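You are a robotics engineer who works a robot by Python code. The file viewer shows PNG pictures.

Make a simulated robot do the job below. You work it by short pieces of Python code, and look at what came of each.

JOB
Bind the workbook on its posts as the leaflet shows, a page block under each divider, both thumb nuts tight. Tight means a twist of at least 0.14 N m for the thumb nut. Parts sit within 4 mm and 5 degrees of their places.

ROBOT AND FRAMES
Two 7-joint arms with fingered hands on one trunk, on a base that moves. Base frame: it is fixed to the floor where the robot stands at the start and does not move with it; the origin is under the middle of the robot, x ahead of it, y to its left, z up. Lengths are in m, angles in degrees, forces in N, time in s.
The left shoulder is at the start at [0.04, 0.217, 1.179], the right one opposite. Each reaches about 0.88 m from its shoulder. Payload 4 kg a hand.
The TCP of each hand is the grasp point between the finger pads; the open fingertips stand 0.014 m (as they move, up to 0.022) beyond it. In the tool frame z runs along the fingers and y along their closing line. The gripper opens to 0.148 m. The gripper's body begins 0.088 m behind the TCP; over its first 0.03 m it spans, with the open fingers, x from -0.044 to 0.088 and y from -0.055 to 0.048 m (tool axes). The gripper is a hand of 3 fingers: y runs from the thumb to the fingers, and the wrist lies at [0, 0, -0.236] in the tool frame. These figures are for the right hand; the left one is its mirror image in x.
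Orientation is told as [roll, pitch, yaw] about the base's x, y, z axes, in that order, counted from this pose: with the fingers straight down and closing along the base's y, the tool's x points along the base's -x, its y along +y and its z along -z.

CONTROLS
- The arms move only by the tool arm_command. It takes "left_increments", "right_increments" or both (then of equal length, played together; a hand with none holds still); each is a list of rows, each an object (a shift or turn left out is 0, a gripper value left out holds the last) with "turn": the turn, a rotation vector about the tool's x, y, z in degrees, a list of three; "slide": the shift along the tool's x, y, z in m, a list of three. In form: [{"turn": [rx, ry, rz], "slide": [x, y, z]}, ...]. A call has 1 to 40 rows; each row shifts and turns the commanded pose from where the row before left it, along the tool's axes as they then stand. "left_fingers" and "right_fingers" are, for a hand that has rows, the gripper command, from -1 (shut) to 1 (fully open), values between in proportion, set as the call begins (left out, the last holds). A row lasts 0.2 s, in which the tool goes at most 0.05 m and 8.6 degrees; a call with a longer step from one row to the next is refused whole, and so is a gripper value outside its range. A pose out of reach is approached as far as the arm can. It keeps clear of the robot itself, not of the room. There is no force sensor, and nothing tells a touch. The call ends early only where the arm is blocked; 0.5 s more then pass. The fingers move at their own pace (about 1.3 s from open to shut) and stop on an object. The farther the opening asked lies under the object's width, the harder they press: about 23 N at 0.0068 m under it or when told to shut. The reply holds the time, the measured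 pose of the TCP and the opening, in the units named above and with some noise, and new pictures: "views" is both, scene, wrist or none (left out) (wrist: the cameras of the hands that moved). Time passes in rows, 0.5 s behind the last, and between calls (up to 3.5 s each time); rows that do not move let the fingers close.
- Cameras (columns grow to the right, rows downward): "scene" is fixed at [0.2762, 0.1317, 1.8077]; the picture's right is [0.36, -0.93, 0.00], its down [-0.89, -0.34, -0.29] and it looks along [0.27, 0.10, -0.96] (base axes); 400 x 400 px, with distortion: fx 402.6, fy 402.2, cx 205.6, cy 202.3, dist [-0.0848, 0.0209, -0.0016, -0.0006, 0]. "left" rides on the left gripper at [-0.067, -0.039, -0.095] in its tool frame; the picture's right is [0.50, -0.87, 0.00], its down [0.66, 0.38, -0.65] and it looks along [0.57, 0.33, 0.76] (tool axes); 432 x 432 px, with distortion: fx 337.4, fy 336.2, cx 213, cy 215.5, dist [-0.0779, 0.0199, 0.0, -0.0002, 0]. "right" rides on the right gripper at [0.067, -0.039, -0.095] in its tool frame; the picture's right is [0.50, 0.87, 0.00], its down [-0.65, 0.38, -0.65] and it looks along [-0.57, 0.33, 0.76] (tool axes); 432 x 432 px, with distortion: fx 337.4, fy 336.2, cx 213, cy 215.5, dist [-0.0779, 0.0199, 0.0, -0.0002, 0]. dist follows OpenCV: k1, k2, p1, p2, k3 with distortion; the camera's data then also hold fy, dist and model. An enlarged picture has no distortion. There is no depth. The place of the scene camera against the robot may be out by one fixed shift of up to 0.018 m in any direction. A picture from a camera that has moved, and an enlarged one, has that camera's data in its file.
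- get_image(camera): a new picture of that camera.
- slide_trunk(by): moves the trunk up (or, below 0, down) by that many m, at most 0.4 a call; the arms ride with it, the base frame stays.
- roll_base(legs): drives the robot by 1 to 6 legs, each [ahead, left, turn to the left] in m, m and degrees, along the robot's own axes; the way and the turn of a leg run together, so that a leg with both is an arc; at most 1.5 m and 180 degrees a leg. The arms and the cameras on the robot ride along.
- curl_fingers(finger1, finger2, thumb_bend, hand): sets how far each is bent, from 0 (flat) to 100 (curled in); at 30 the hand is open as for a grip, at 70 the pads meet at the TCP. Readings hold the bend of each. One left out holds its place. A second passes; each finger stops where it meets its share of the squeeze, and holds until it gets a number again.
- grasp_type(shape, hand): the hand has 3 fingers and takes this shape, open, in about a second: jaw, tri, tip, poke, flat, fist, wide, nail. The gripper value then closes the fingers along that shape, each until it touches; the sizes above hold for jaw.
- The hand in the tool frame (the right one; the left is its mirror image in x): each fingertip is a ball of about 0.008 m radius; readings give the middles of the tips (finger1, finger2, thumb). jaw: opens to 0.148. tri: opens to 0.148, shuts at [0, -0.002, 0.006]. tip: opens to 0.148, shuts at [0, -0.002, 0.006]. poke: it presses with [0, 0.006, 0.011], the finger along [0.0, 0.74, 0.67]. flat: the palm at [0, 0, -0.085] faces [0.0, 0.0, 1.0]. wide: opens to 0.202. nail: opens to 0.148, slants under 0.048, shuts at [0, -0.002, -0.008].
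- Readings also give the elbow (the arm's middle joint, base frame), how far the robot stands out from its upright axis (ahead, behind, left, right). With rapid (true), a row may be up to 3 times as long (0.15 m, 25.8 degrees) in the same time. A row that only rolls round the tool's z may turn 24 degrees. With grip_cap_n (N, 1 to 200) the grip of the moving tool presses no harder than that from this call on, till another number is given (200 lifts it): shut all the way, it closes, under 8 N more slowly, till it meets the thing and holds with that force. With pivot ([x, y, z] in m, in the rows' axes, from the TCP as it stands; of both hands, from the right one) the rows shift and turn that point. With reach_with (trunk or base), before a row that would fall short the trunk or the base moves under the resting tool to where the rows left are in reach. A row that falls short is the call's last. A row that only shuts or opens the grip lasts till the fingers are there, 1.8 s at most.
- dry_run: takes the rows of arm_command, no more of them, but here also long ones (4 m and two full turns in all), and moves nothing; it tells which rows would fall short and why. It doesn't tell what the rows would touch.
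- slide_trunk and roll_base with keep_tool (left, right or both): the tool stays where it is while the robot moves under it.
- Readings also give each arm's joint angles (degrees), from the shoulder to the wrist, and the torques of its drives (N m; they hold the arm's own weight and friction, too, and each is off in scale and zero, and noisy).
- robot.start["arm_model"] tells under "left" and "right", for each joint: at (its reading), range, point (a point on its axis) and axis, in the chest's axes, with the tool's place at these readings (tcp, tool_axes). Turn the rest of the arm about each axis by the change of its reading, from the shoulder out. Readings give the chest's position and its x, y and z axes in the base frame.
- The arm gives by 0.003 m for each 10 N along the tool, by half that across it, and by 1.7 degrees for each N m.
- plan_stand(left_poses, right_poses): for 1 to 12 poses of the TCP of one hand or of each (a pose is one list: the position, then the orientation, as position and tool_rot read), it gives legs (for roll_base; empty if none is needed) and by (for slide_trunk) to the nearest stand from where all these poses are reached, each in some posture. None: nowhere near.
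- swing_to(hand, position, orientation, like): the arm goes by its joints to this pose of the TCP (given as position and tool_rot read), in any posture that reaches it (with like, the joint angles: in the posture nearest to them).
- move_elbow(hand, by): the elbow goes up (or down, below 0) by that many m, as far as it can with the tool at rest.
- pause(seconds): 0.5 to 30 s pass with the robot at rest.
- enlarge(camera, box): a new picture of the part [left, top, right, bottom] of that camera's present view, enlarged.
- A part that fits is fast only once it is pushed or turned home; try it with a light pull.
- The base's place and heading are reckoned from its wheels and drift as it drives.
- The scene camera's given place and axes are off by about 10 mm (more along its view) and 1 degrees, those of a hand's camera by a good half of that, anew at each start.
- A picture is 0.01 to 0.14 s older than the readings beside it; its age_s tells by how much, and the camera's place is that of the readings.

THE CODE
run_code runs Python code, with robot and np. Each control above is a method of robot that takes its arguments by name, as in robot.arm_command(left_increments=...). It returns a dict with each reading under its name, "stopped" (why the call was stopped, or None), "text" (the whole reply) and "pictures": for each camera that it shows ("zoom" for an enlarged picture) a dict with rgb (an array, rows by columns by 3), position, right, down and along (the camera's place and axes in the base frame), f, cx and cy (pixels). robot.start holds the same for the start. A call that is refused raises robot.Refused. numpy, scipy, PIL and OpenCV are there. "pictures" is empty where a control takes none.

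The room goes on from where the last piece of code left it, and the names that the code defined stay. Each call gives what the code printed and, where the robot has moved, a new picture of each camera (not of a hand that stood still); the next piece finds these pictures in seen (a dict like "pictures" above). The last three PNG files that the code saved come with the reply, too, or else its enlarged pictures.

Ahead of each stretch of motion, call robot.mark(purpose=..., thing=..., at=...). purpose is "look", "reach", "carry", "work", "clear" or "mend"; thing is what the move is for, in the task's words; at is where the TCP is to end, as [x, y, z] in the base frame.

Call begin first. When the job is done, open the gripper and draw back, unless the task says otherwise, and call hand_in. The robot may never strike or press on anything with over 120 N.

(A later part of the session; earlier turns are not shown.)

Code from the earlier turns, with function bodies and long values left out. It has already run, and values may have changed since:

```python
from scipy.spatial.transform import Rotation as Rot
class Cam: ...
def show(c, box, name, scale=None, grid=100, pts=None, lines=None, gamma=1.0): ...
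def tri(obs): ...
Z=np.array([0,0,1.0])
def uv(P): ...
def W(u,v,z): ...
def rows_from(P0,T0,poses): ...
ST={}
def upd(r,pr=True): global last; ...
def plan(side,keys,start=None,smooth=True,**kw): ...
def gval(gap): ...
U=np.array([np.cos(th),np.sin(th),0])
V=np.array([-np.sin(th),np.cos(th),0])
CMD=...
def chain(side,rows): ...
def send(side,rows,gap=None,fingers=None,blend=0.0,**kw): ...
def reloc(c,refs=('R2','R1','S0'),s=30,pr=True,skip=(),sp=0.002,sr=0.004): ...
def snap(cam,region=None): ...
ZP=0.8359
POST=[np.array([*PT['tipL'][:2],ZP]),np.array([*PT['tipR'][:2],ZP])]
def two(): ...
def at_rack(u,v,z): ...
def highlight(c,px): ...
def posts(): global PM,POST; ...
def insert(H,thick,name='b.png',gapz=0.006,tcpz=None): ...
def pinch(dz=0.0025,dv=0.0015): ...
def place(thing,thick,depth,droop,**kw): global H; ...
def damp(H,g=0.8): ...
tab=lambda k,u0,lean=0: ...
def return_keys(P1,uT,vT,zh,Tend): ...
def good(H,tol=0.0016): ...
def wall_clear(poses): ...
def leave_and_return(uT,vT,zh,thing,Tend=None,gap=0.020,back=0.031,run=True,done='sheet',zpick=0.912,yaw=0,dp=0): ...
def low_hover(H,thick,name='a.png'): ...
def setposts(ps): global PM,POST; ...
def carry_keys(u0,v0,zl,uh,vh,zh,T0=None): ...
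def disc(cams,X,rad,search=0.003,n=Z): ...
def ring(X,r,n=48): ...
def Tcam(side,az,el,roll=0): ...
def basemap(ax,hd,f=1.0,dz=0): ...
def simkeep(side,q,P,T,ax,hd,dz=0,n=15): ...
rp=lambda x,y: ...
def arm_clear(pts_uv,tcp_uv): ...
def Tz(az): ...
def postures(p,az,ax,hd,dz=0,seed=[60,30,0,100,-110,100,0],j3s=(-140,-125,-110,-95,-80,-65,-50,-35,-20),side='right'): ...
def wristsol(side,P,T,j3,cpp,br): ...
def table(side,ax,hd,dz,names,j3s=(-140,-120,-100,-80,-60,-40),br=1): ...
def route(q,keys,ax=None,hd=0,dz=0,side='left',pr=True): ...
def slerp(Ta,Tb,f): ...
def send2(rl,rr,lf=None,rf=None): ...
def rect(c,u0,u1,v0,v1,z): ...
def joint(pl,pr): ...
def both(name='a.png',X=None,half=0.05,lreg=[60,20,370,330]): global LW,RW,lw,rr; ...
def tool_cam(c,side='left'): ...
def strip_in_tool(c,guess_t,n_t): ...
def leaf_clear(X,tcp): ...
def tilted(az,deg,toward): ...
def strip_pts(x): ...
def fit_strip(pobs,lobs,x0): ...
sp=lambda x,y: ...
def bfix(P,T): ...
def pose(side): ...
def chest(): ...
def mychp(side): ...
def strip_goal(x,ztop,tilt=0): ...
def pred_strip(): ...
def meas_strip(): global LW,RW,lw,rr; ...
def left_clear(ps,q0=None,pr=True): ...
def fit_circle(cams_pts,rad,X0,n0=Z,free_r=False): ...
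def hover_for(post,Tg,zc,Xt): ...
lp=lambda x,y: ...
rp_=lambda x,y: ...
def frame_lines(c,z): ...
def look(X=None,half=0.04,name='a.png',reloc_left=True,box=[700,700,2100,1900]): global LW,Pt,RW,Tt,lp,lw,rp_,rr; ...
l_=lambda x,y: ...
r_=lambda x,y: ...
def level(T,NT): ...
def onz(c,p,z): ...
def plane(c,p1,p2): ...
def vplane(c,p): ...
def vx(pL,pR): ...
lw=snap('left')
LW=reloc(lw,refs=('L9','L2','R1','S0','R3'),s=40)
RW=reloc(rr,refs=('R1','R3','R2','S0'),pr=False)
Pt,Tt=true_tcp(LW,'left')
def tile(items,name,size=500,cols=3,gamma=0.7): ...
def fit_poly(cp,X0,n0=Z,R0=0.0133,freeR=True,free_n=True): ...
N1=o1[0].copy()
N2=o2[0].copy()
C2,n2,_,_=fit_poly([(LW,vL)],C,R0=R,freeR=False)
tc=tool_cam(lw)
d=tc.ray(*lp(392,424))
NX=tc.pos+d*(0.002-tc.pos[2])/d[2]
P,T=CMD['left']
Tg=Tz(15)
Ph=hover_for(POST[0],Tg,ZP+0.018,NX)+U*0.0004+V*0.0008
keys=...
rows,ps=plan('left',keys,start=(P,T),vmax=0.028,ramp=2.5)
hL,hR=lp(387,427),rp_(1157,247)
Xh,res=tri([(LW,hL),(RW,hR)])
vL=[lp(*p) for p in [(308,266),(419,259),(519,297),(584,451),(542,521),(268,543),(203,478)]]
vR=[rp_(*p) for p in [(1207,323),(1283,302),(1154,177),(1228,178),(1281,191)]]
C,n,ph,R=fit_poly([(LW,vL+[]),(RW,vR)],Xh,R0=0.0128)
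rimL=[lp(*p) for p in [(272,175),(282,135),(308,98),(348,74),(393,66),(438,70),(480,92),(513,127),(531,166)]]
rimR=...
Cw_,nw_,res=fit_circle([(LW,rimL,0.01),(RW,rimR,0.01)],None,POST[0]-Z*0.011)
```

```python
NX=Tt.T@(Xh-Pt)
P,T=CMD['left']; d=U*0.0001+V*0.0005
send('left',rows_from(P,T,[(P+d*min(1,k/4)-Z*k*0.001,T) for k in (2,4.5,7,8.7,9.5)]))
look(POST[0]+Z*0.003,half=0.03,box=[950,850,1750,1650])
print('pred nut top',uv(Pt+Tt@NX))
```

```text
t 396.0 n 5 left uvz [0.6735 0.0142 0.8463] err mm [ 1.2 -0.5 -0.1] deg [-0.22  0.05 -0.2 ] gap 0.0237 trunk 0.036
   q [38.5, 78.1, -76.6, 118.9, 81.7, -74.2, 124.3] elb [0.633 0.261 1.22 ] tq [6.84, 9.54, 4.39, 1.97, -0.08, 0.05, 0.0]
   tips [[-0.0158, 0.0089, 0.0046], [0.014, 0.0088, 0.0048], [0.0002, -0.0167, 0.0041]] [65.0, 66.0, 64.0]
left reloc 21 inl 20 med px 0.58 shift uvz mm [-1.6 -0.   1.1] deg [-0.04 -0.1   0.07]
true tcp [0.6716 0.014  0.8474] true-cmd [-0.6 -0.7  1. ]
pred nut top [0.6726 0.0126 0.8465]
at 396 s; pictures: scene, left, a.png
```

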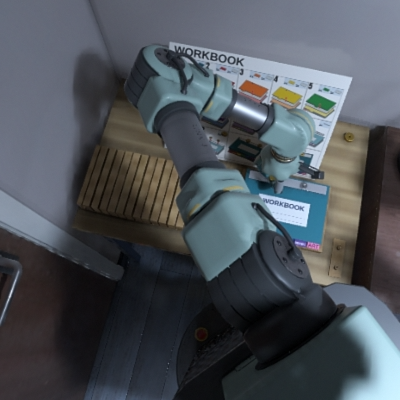

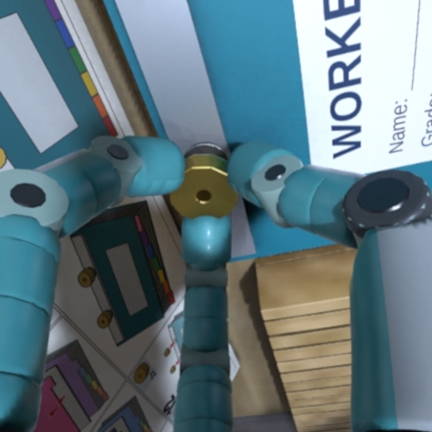

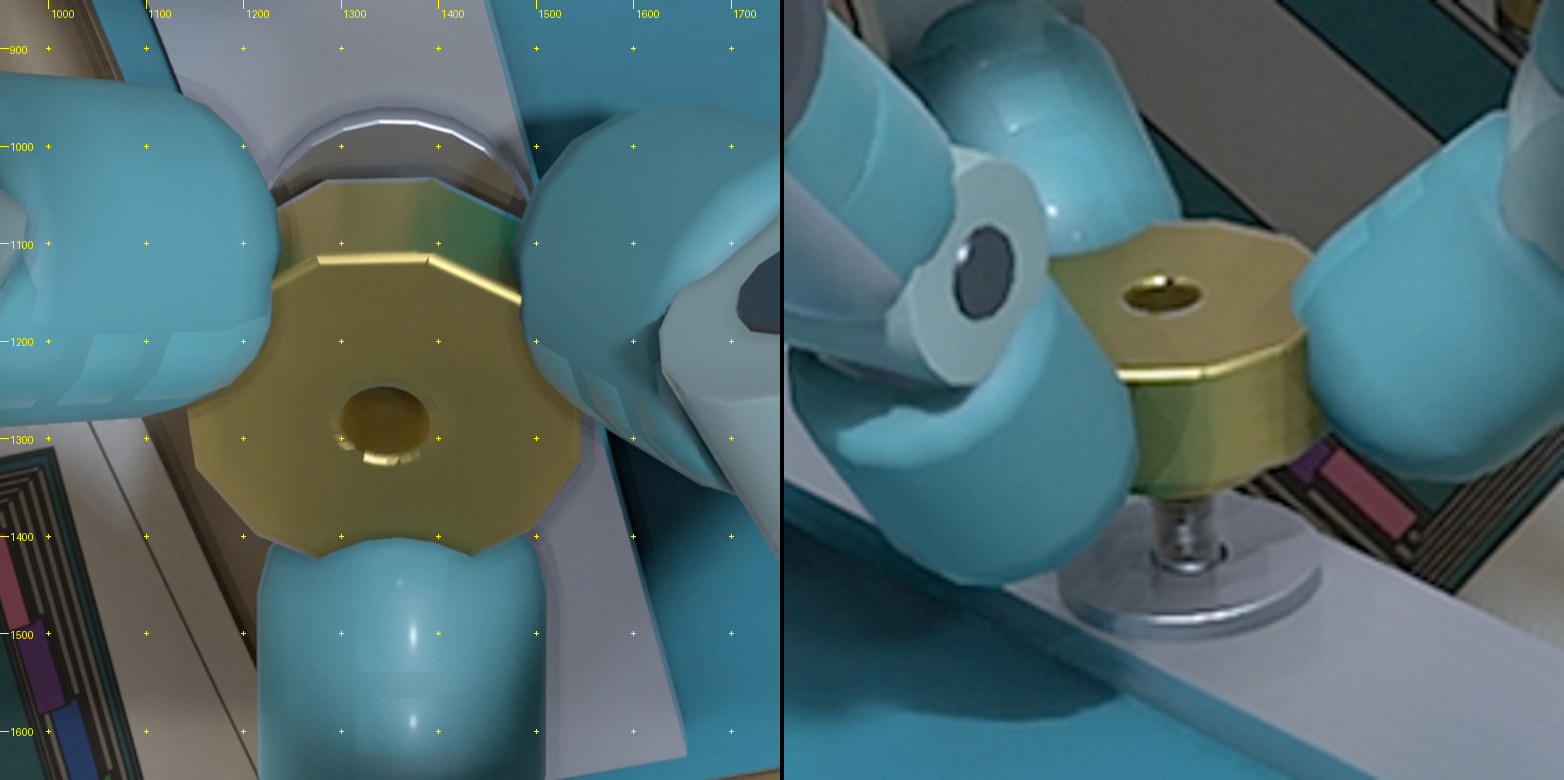

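```python
def axz(c,p,post):
    d=c.ray(*p); t=((post-c.pos)[:2]@d[:2])/(d[:2]@d[:2]); X=c.pos+t*d; return X[2],np.cross(d,Z)@(X-post)/np.linalg.norm(d[:2])
Xh,res=tri([(LW,lp(385,423)),(RW,rp_(1163,294))]); print('hole',uv(Xh),res,'tool',Tt.T@(Xh-Pt),axz(RW,rp_(1163,294),POST[0]))
P,T=CMD['left']
send('left',rows_from(P,T,[(P-Z*k*0.001,T) for k in (1.2,2.2)]))
look(POST[0]+Z*0.003,half=0.03,box=[950,850,1750,1650])
```

```text
hole [0.6727 0.0124 0.8463] [np.float64(5.291307272393109e-05), np.float64(5.29130727239292e-05)] tool [-0.0018  0.0006  0.0011] (np.float64(0.8461815669634049), np.float64(0.00032521041471978834))
t 396.8 n 2 left uvz [0.6719 0.0139 0.8438] err mm [-0.3 -0.8 -0.4] deg [-0.22  0.05 -0.1 ] gap 0.0237 trunk 0.036
   q [38.2, 78.0, -76.7, 118.7, 81.2, -73.9, 124.4] elb [0.63  0.262 1.22 ] tq [6.64, 10.24, 4.5, 3.1, 0.04, 0.17, -0.01]
   tips [[-0.0158, 0.0089, 0.0046], [0.014, 0.0088, 0.0048], [0.0002, -0.0167, 0.0041]] [65.0, 66.0, 64.0]
left reloc 20 inl 19 med px 0.58 shift uvz mm [-1.4  0.3  1. ] deg [-0.08 -0.03  0.  ]
true tcp [0.6715 0.0142 0.8449] true-cmd [-0.8 -0.5  0.7]
at 397 s; pictures: scene, a.png
```

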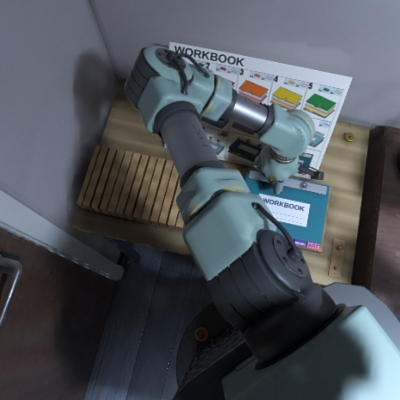

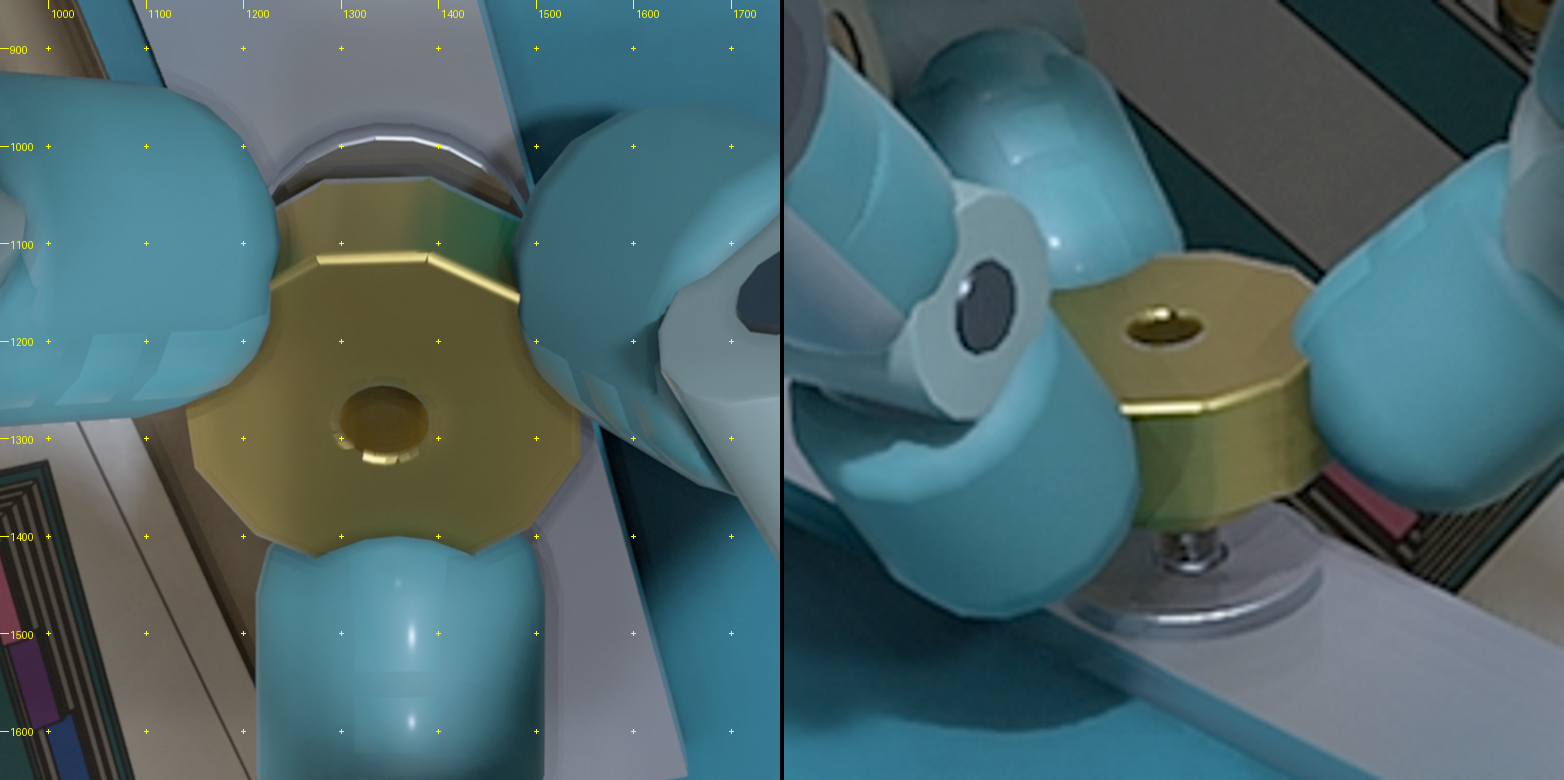

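```python
print(axz(RW,rp_(1165,327),POST[0]))
P,T=CMD['left']
send('left',rows_from(P,T,[(P-Z*k*0.001,T) for k in (1.1,2.0)]))
look(POST[0]+Z*0.003,half=0.03,box=[950,850,1750,1650])
```

```text
(np.float64(0.8435191573465091), np.float64(0.00016223404709673385))
t 397.5 n 2 left uvz [0.6719 0.0137 0.8433] err mm [-0.3 -1.   1.1] deg [-0.19 -0.05 -0.1 ] gap 0.0237 trunk 0.036
   q [38.1, 77.9, -76.7, 118.6, 81.1, -73.9, 124.5] elb [0.632 0.26  1.22 ] tq [5.68, 8.22, 3.98, 2.4, 0.28, 0.42, -0.02]
   tips [[-0.0158, 0.0089, 0.0046], [0.014, 0.0088, 0.0048], [0.0002, -0.0167, 0.0041]] [65.0, 66.0, 64.0]
left reloc 20 inl 19 med px 0.51 shift uvz mm [-1.4  0.3  1.1] deg [-0.07 -0.01  0.02]
true tcp [0.6714 0.0141 0.8445] true-cmd [-0.9 -0.6  2.3]
at 397 s; pictures: scene, a.png
```

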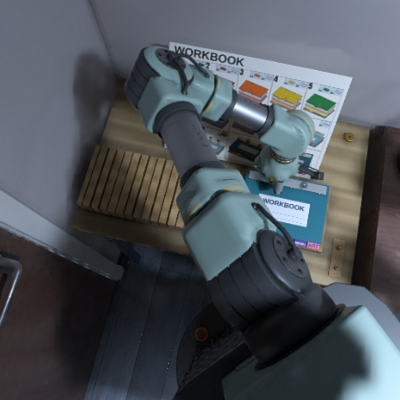

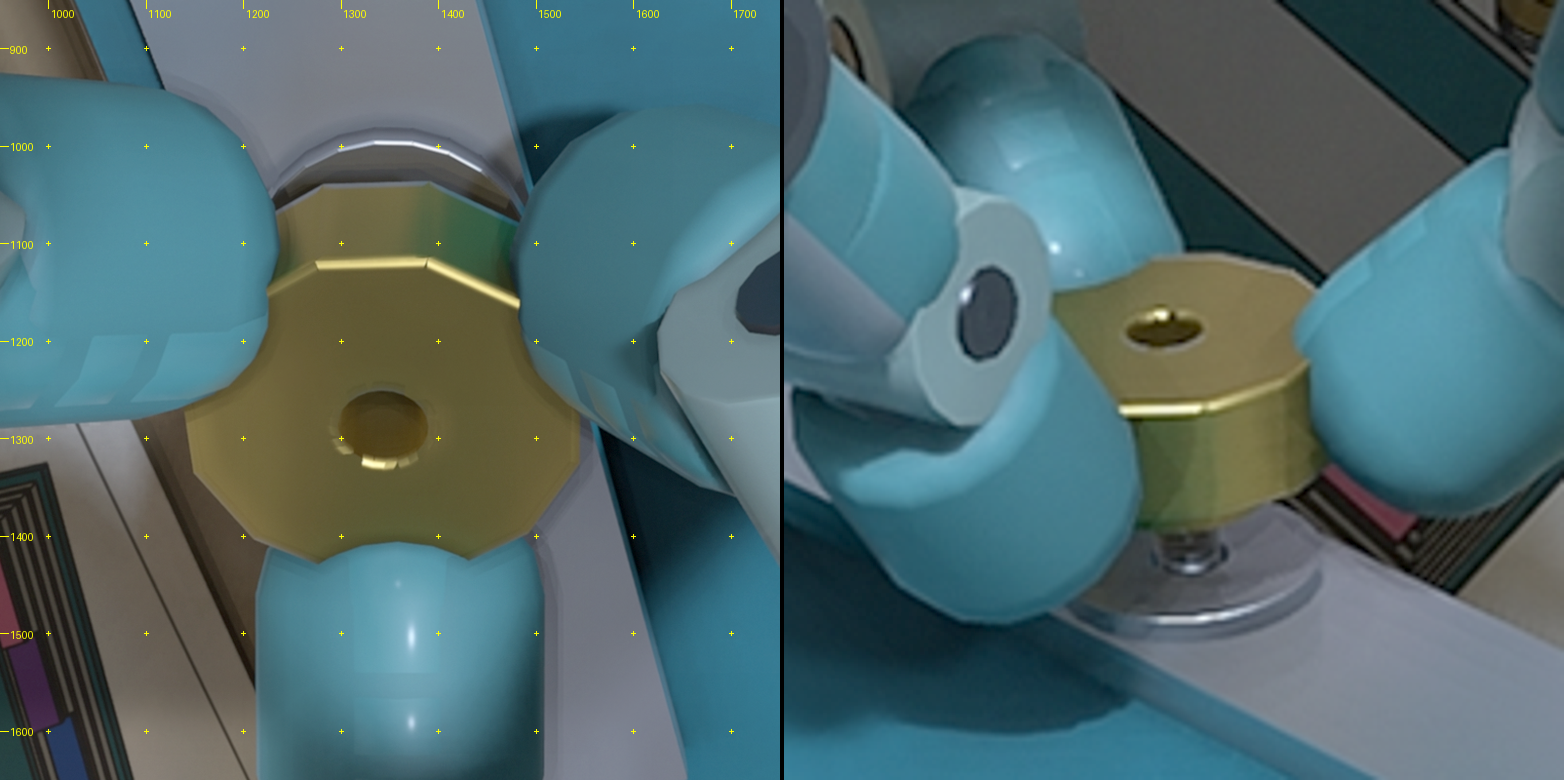

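```python
def roll(angs,piv=None,gap=None,feed=None,pr=True,**kw):
    rows=[{'turn':[0,0,float(a)]} for a in angs]
    if feed is not None:
        for r_,f in zip(rows,feed):
            if f: r_['slide']=[0,0,float(f)]
    a={'left_increments':rows}
    if gap is not None: a['left_fingers']=gval(gap)
    if piv is not None: a['pivot']=[float(x) for x in piv]
    r=robot.arm_command(**a,**kw); upd(r,False)
    P,T=CMD['left']; pv=np.zeros(3) if piv is None else np.array(piv,float)
    Tn=T@Rot.from_rotvec([0,0,np.radians(sum(angs))]).as_matrix(); Pn=P+T@pv-Tn@pv+(T[:,2]*sum(feed) if feed is not None else 0)
    Pm,Tm=pose('left')
    if r['stopped']: print('STOPPED',r['stopped'],r['text'][:500]); CMD['left']=(Pm,Tm)
    else: CMD['left']=(Pn,Tn)
    if pr: print('t',ST['t'],'cmd',uv(CMD['left'][0]),'err',(uv(Pm-Pn)*1e3).round(1),np.degrees(uv(Rot.from_matrix(Tm@Tn.T).as_rotvec())).round(2),'gap',ST['left_finger_gap'],'q',ST['left_joint angles'],'tq',ST['left_joint torques'],'tips',ST['left_fingertips'])
    return r
print('nut top',axz(RW,rp_(1165,328),POST[0]))
PIV=[-0.0015,0.0005,0]
robot.mark(purpose='work',thing='thumb nut',at=CMD['left'][0].tolist())
try:
    roll([6,12,16,18,18,18,16,10,6],piv=PIV)
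    look(POST[0]+Z*0.003,half=0.03,box=[950,850,1750,1650])
except robot.Refused as e: print('refused',e)
```

```text
nut top (np.float64(0.8435133187962796), np.float64(0.00013257083793095676))
t 399.7 cmd [0.6747 0.0135 0.8422] err [ 0.1 -0.4  1.5] [-0.05  0.22  0.2 ] gap 0.0238 q [38.9, 77.6, -77.3, 117.8, 81.9, -74.0, 4.1] tq [7.8, 8.07, 4.35, 1.97, -0.23, 0.28, -0.08] tips [[-0.0143, 0.0089, 0.0048], [0.0142, 0.0084, 0.0038], [0.0002, -0.0167, 0.0041]]
left reloc 19 inl 19 med px 0.34 shift uvz mm [-0.2 -0.8 -0.1] deg [-0.05 -0.08  0.03]
true tcp [0.6745 0.0127 0.8437] true-cmd [-0.2 -0.8  1.5]
at 400 s; pictures: scene, left, a.png
```

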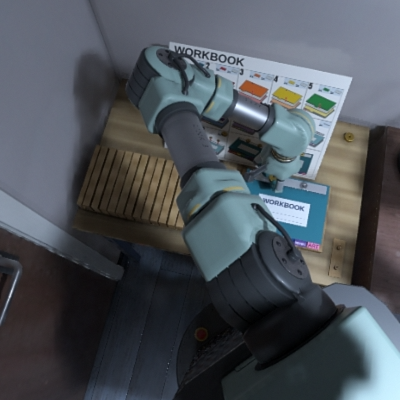

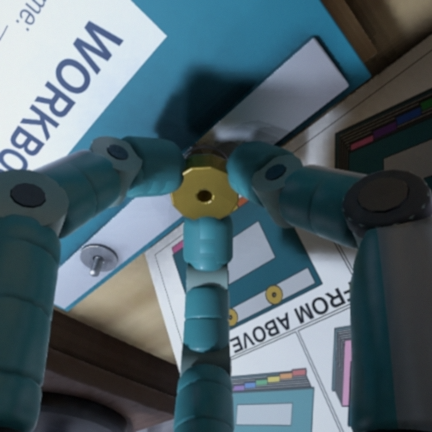

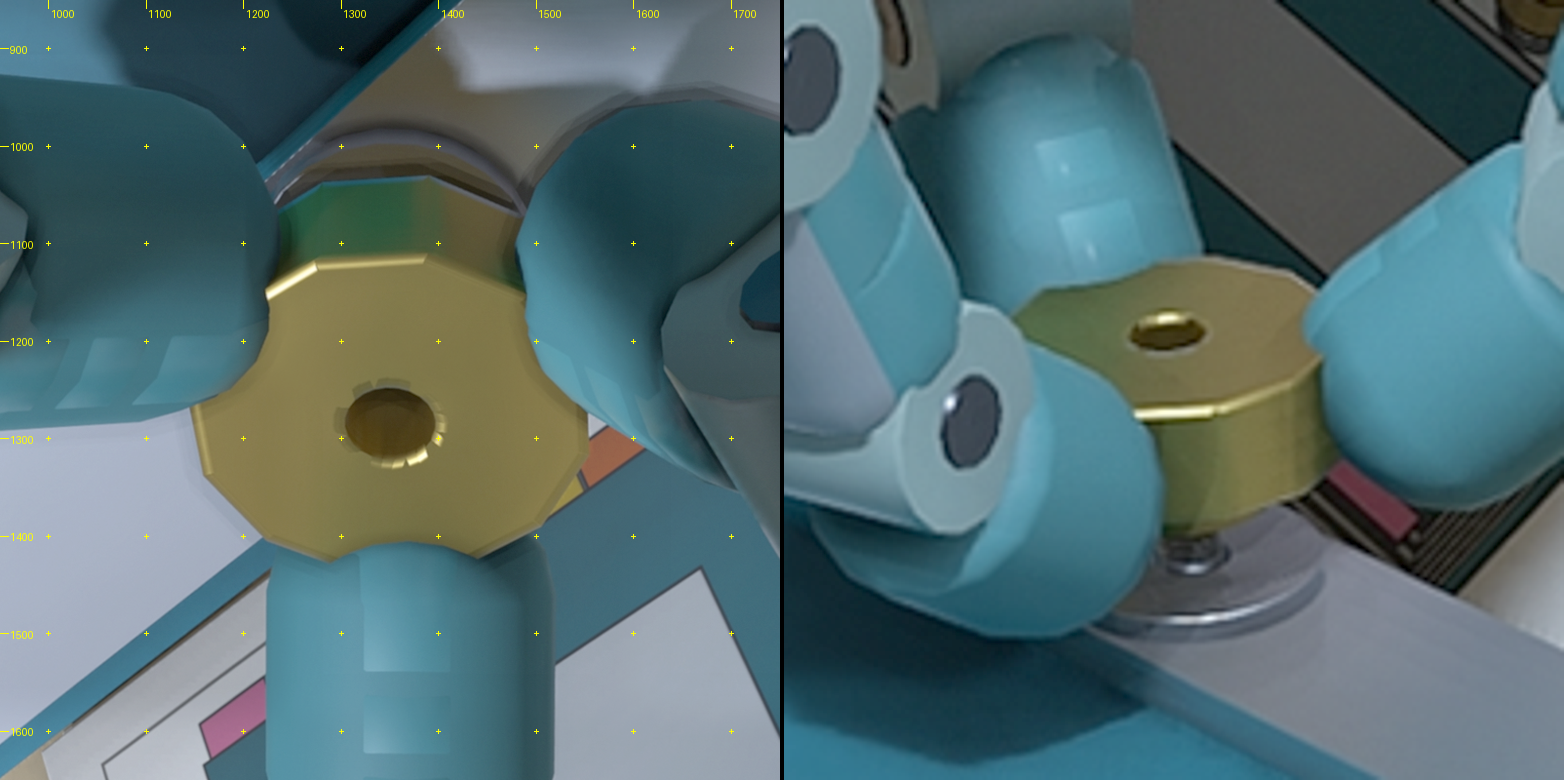

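```python
print('nut top',axz(RW,rp_(1167,332),POST[0]))
roll([10,20,24,24,24,24,23,14,6][:9],piv=PIV) if False else None
try:
    roll([10,20,23,23,23,23,23,16,8],piv=PIV)
    look(POST[0]+Z*0.003,half=0.03,box=[950,850,1750,1650])
except robot.Refused as e: print('refused',e)
```

```text
nut top (np.float64(0.8431665885741304), np.float64(0.0002150703275342398))
t 402.1 cmd [0.6716 0.013  0.8422] err [ 0.9 -1.5  3.1] [ 0.1  -0.01 -0.2 ] gap 0.0236 q [42.8, 77.5, -82.1, 118.5, 80.8, -73.3, -163.6] tq [7.42, 7.68, 4.11, 3.31, 0.4, 0.63, -0.09] tips [[-0.016, 0.0083, 0.0047], [0.0138, 0.0087, 0.0044], [0.0002, -0.0167, 0.0041]]
left reloc 4 inl 4 med px 0.56 shift uvz mm [-2.5  0.7 -1.1] deg [ 0.06 -0.28 -0.04]
true tcp [0.6703 0.0121 0.8433] true-cmd [-1.3 -1.   1.1]
at 402 s; pictures: scene, left, a.png
```

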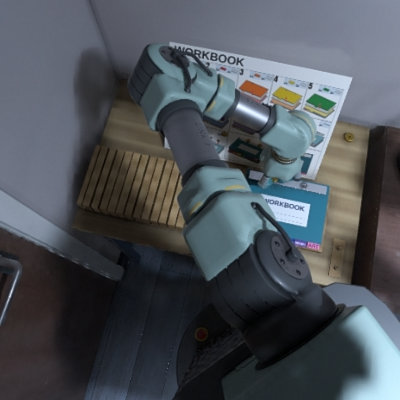

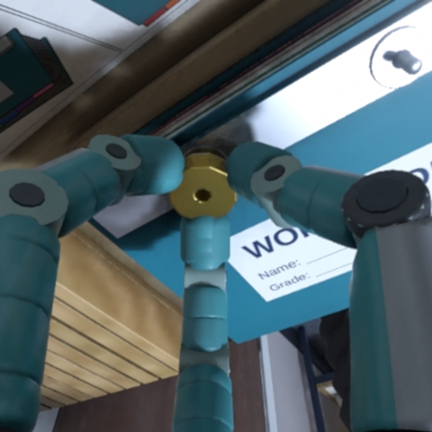

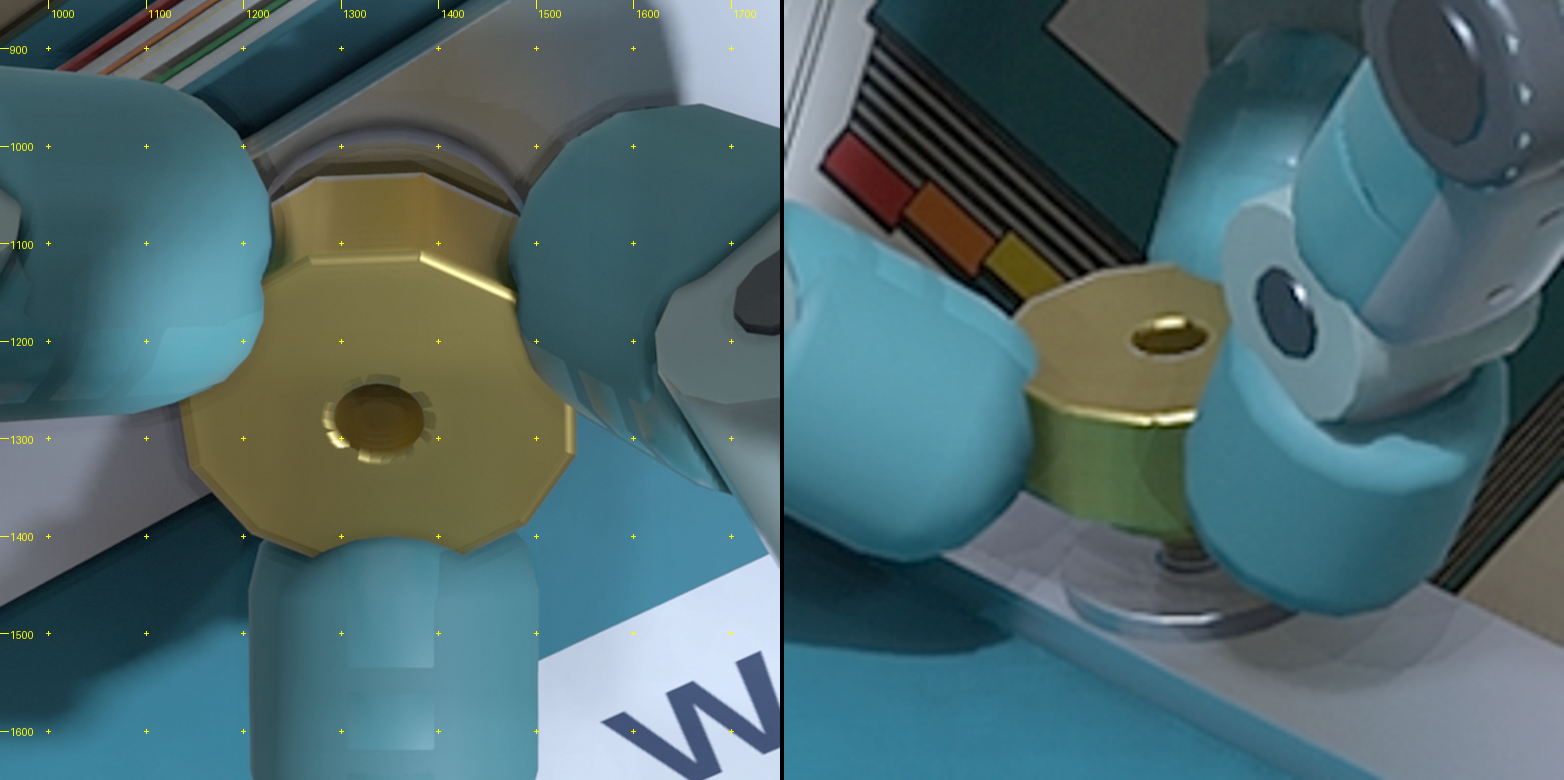

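```python
def call(rows,gap=None,pr=True,**kw):
    r=robot.arm_command(left_increments=rows,**({} if gap is None else {'left_fingers':gval(gap)}),**kw); upd(r,False)
    Pc,Tc=chain('left',rows); Pm,Tm=pose('left')
    if r['stopped']: print('STOPPED',r['stopped'],r['text'][:500]); CMD['left']=(Pm,Tm)
    else: CMD['left']=(Pc,Tc)
    if pr: print('t',ST['t'],'cmd',uv(Pc),'err',(uv(Pm-Pc)*1e3).round(1),np.degrees(uv(Rot.from_matrix(Tm@Tc.T).as_rotvec())).round(1),'gap',ST['left_finger_gap'],'q',ST['left_joint angles'],'tq',ST['left_joint torques'],'\n    tips',ST['left_fingertips'])
    return r
def prof(tot,mx=23.5):
    s=np.sign(tot); tot=abs(tot)
    for n in range(1,40):
        w=np.minimum(1,np.minimum(np.arange(n)+0.9,np.arange(n)[::-1]+0.9)/2.0)
        if tot*w.max()/w.sum()<=mx: return list(s*tot*w/w.sum())
def back(Pn,ang,gap=0.034):
    P,T=CMD['left']; d=T.T@(Pn-P); a=prof(-(ang-6))
    rows=[{'turn':[0,0,0],'slide':[0,0,0]},{'turn':[0,0,-6.0],'slide':d.tolist()}]+[{'turn':[0,0,float(x)],'slide':[0,0,0]} for x in a]
    return call(rows,gap=gap)
def fwd(ang,gap=0.017,mx=23.5,**kw):
    rows=[{'turn':[0,0,0],'slide':[0,0,0]}]+[{'turn':[0,0,float(x)],'slide':[0,0,0]} for x in prof(ang,mx)]
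    return call(rows,gap=gap,**kw)
zt=axz(RW,rp_(1170,338),POST[0]); print('nut top',zt)
PA=POST[0]+U*0.0007+V*0.0007
Pn=np.array([PA[0],PA[1],zt[0]+0.0009])
robot.mark(purpose='work',thing='thumb nut',at=Pn.tolist())
back(Pn,330)
look(POST[0]+Z*0.003,half=0.03,box=[950,850,1750,1650])
```

```text
nut top (np.float64(0.8426320204355419), np.float64(0.0003306962582561664))
t 406.9 cmd [0.6733 0.0134 0.8435] err [-1.2 -2.9 -0.5] [ 0.  -0.1 -0. ] gap 0.0336 q [33.7, 77.0, -71.6, 118.2, 81.2, -75.7, 165.6] tq [6.92, 9.74, 4.47, 2.61, -0.15, -0.01, 0.04] 
    tips [[-0.021, 0.0127, 0.0061], [0.0206, 0.0131, 0.0058], [0.0004, -0.0252, 0.0063]]
left reloc 6 inl 6 med px 0.45 shift uvz mm [-1.5  0.5  1. ] deg [ 0.   -0.28 -0.09]
true tcp [0.6712 0.012  0.8443] true-cmd [-2.1 -1.4  0.8]
at 407 s; pictures: scene, left, a.png
```

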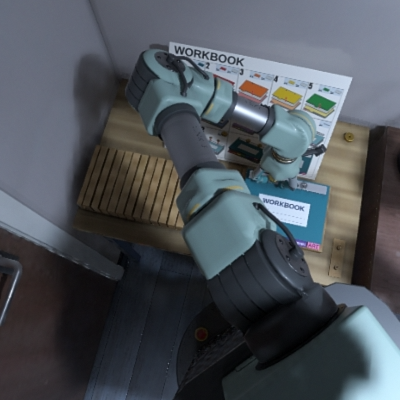

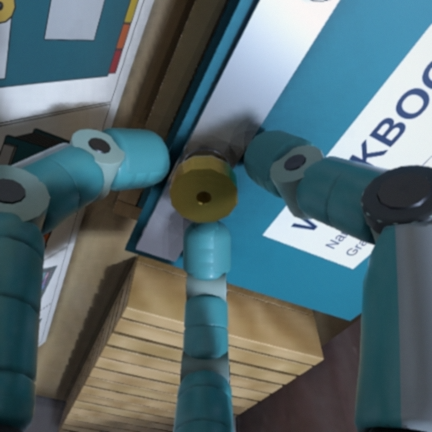

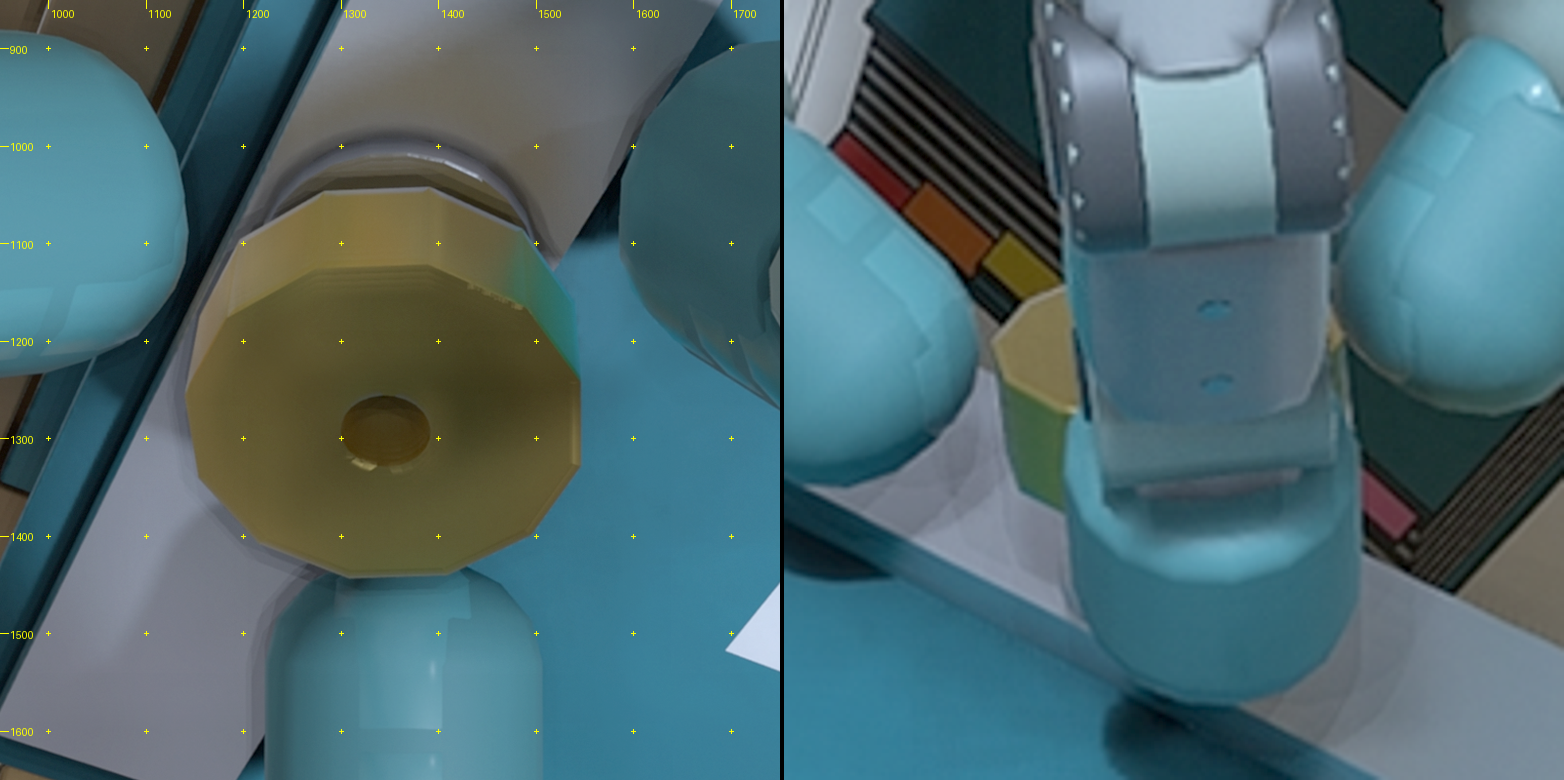

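```python
def fwd(ang,gap=0.017,mx=23.5,d=None,**kw):
    P,T=CMD['left']
    rows=[{'turn':[0,0,0],'slide':[0,0,0] if d is None else (T.T@d).tolist()}]+([{'turn':[0,0,0],'slide':[0,0,0]}] if d is not None else [])+[{'turn':[0,0,float(x)],'slide':[0,0,0]} for x in prof(ang,mx)]
    return call(rows,gap=gap,**kw)
fwd(330,d=U*0.0005+V*0.0003)
PA=POST[0]+U*0.0012+V*0.0010
look(POST[0]+Z*0.003,half=0.03,box=[950,850,1750,1650])
```

```text
t 411.8 cmd [0.6738 0.0137 0.8435] err [ 0.3 -0.8 -1. ] [ 0.   0.1 -0.3] gap 0.0231 q [40.5, 77.3, -79.8, 117.8, 80.9, -73.2, -164.6] tq [7.54, 10.39, 4.84, 3.22, 0.39, 0.01, -0.05] 
    tips [[-0.0154, 0.0077, 0.0041], [0.0159, 0.0084, 0.0044], [-0.0002, -0.0165, 0.0044]]
left reloc 5 inl 5 med px 0.49 shift uvz mm [-2.  -0.1 -0.1] deg [-0.08 -0.22 -0.05]
true tcp [0.6722 0.0123 0.8428] true-cmd [-1.6 -1.4 -0.7]
at 412 s; pictures: scene, left, a.png
```

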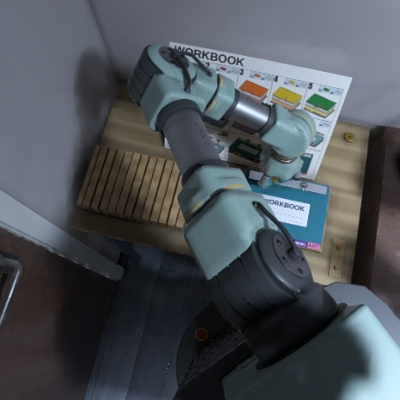

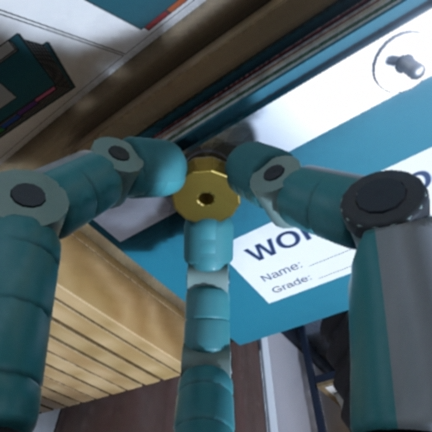

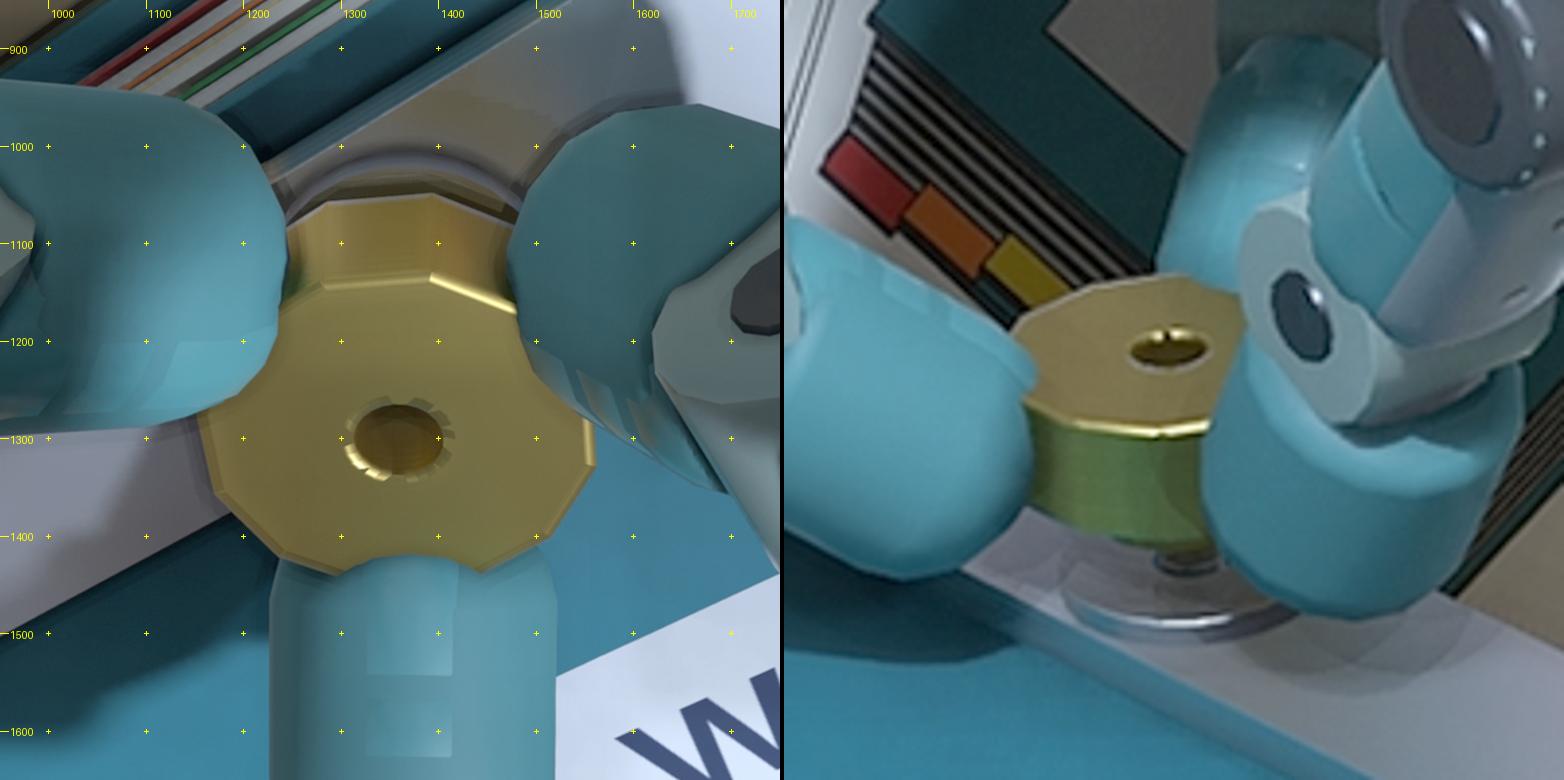

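```python
zt=axz(RW,rp_(1170,349),POST[0])[0]; print(zt)
shots=[]
def nutshot(k):
    c=snap('right',[150,170,330,300]) if False else snap('right',[60,60,400,380]); C_=reloc(c,refs=('R1','R3','R2','S0'),pr=False); shots.append(C_); return C_
for i in range(3):
    back(np.array([PA[0],PA[1],zt+0.0012]),330)
    fwd(330,grip_cap_n=10); zt-=330/360*0.001
    nutshot(0)
    if last['stopped'] or abs(ST['left_joint torques'][6])>0.2: break
mp=tile([(c,POST[0]+Z*0.003,0.022,1) for c in shots],'a.png'); print(zt)
```

```text
0.8419631601753033
t 416.6 cmd [0.6738 0.0137 0.8432] err [ 0.  -0.   0.5] [ 0.2 -0.2  0.1] gap 0.0326 q [36.3, 77.3, -74.5, 118.3, 81.2, -75.0, 165.9] tq [6.72, 9.89, 4.56, 2.4, -0.13, -0.03, 0.03] 
    tips [[-0.022, 0.0121, 0.0053], [0.0215, 0.0124, 0.0061], [0.0001, -0.0254, 0.0067]]
t 421.6 cmd [0.6738 0.0137 0.8432] err [ 0.4 -0.1  0.3] [0.1 0.2 0.1] gap 0.0209 q [41.8, 77.6, -80.6, 118.2, 81.6, -73.7, -164.2] tq [9.41, 9.93, 6.24, 3.52, 0.01, 0.16, -0.02] 
    tips [[-0.0157, 0.0082, 0.0056], [0.0147, 0.009, 0.0065], [-0.0003, -0.0176, 0.0063]]
t 426.3 cmd [0.6738 0.0137 0.8422] err [ 0.4 -0.8  1.7] [ 0.2 -0.1 -0.2] gap 0.0339 q [35.0, 77.3, -72.8, 118.2, 81.7, -75.7, 165.5] tq [6.61, 10.42, 4.84, 1.85, 0.0, 0.1, -0.02] 
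    tips [[-0.0225, 0.0125, 0.0051], [0.021, 0.012, 0.0061], [0.0001, -0.0247, 0.0059]]
t 430.7 cmd [0.6738 0.0137 0.8422] err [-0.9 -1.1 -0. ] [-0.1  0.3 -0.4] gap 0.0203 q [42.5, 77.6, -81.9, 118.0, 81.1, -72.6, -165.0] tq [8.9, 11.17, 5.32, 0.78, -0.51, -0.41, -0.07] 
    tips [[-0.0167, 0.0087, 0.0052], [0.0145, 0.0088, 0.0063], [-0.0003, -0.0181, 0.0064]]
t 436.0 cmd [0.6738 0.0137 0.8413] err [-0.  -2.3 -0.4] [-0.1  0.1 -0.4] gap 0.0341 q [36.1, 77.4, -74.0, 118.2, 81.9, -75.0, 165.0] tq [6.61, 9.34, 4.6, 1.95, -0.16, 0.14, 0.05] 
    tips [[-0.0217, 0.012, 0.0063], [0.0208, 0.0117, 0.0068], [0.0008, -0.0247, 0.0052]]
t 440.7 cmd [0.6738 0.0137 0.8413] err [ 0.4 -0.8  0.7] [0.1 0.1 0.2] gap 0.0243 q [42.2, 77.4, -81.6, 117.7, 80.9, -72.7, -164.4] tq [7.4, 9.27, 3.74, 0.99, -0.12, -0.49, -0.25] 
    tips [[-0.0166, 0.0087, 0.0065], [0.0169, 0.006, 0.0044], [-0.0003, -0.0172, 0.0052]]
0.8392131601753032
at 441 s; pictures: scene, a.png
```

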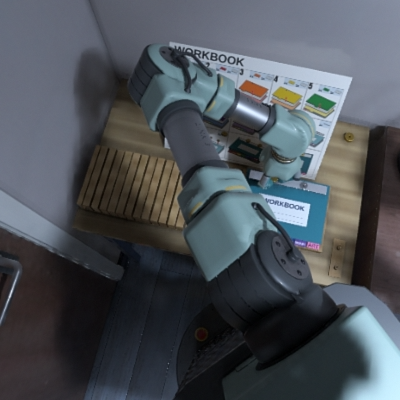

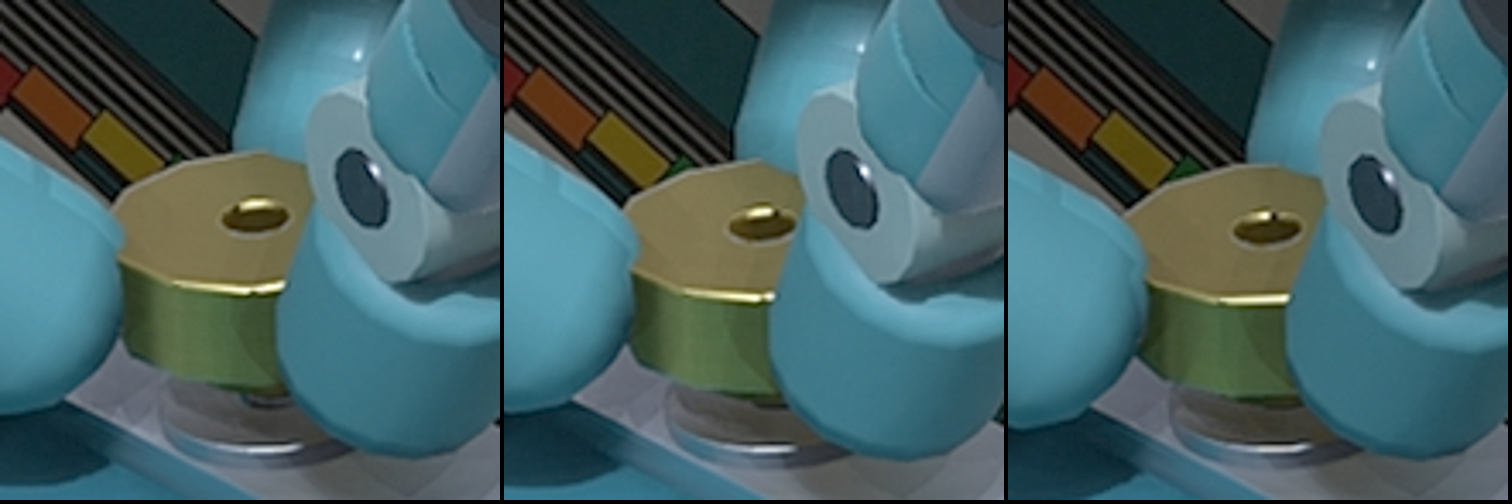

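```python
def tqs(n=12):
    out=[]
    for i in range(n):
        r=robot.get_image(camera='left')
        if 'left_joint torques' not in r: print(r.keys()); return None
        out.append(r['left_joint torques']+[r['left_joint angles'][6],r['t']])
    out=np.array(out); print('tq mean',out.mean(0).round(3),'sd',out.std(0).round(3)); return out
o=tqs()
for c,k,p in zip(shots,range(3),[(256,216),(762,224),(1267,229)]): print(axz(c,mp[k](*p),POST[0]))
look(POST[0]+Z*0.003,half=0.03,box=[950,850,1750,1650])
```

```text
dict_keys(['stopped', 'text', 'taken', 'pictures'])
(np.float64(0.841438994153412), np.float64(0.00112959119399893))
(np.float64(0.8407412804051817), np.float64(0.0011816250042147494))
(np.float64(0.8402311187012832), np.float64(0.001133208826039326))
left reloc 5 inl 5 med px 0.5 shift uvz mm [-1.6  0.2  0.2] deg [-0.19 -0.19  0.03]
true tcp [0.672  0.0128 0.8419] true-cmd [-1.8 -0.9  0.6]
at 441 s; pictures: a.png
```

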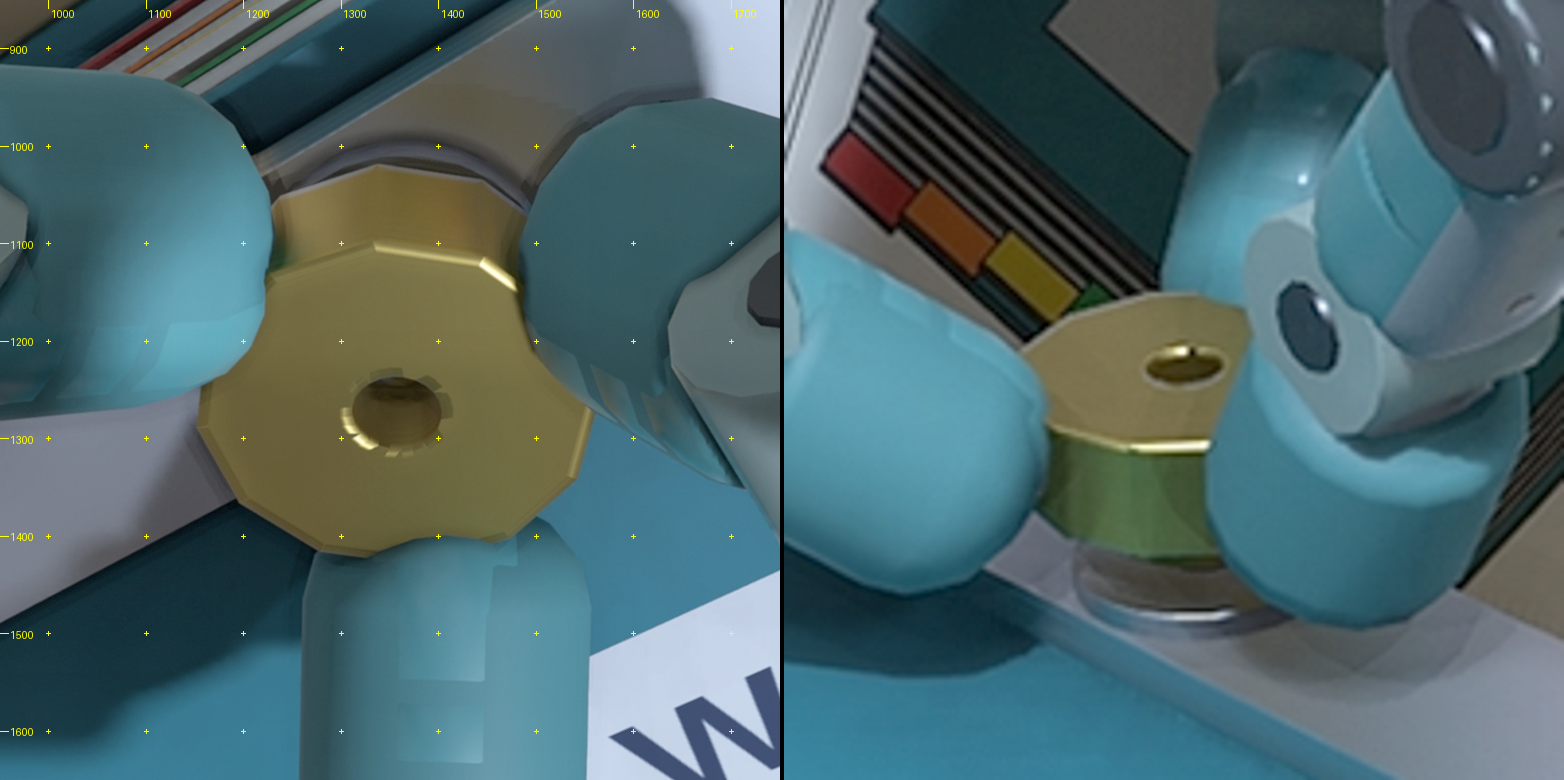

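```python
print(robot.get_image(camera='left')['text'][:300])
mp=tile([(RW,POST[0]-Z*0.008,0.014,1),(RW,N2-Z*0.007,0.02,1),(RW,POST[1]-Z*0.008,0.014,1)],'a.png',size=520,gamma=0.5)
show(RW,[1100,700,2300,2000],None,scale=0.9,grid=0,gamma=0.7).rotate(180).save('b.png')
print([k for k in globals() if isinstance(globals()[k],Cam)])
```

```text
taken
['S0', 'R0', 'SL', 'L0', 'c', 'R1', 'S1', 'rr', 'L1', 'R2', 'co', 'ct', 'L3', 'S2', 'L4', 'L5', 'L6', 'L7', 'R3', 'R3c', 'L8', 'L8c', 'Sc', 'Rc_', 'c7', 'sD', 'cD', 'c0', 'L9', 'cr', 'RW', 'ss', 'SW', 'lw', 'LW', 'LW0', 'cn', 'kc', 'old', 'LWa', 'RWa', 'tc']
at 441 s; pictures: a.png, b.png
```

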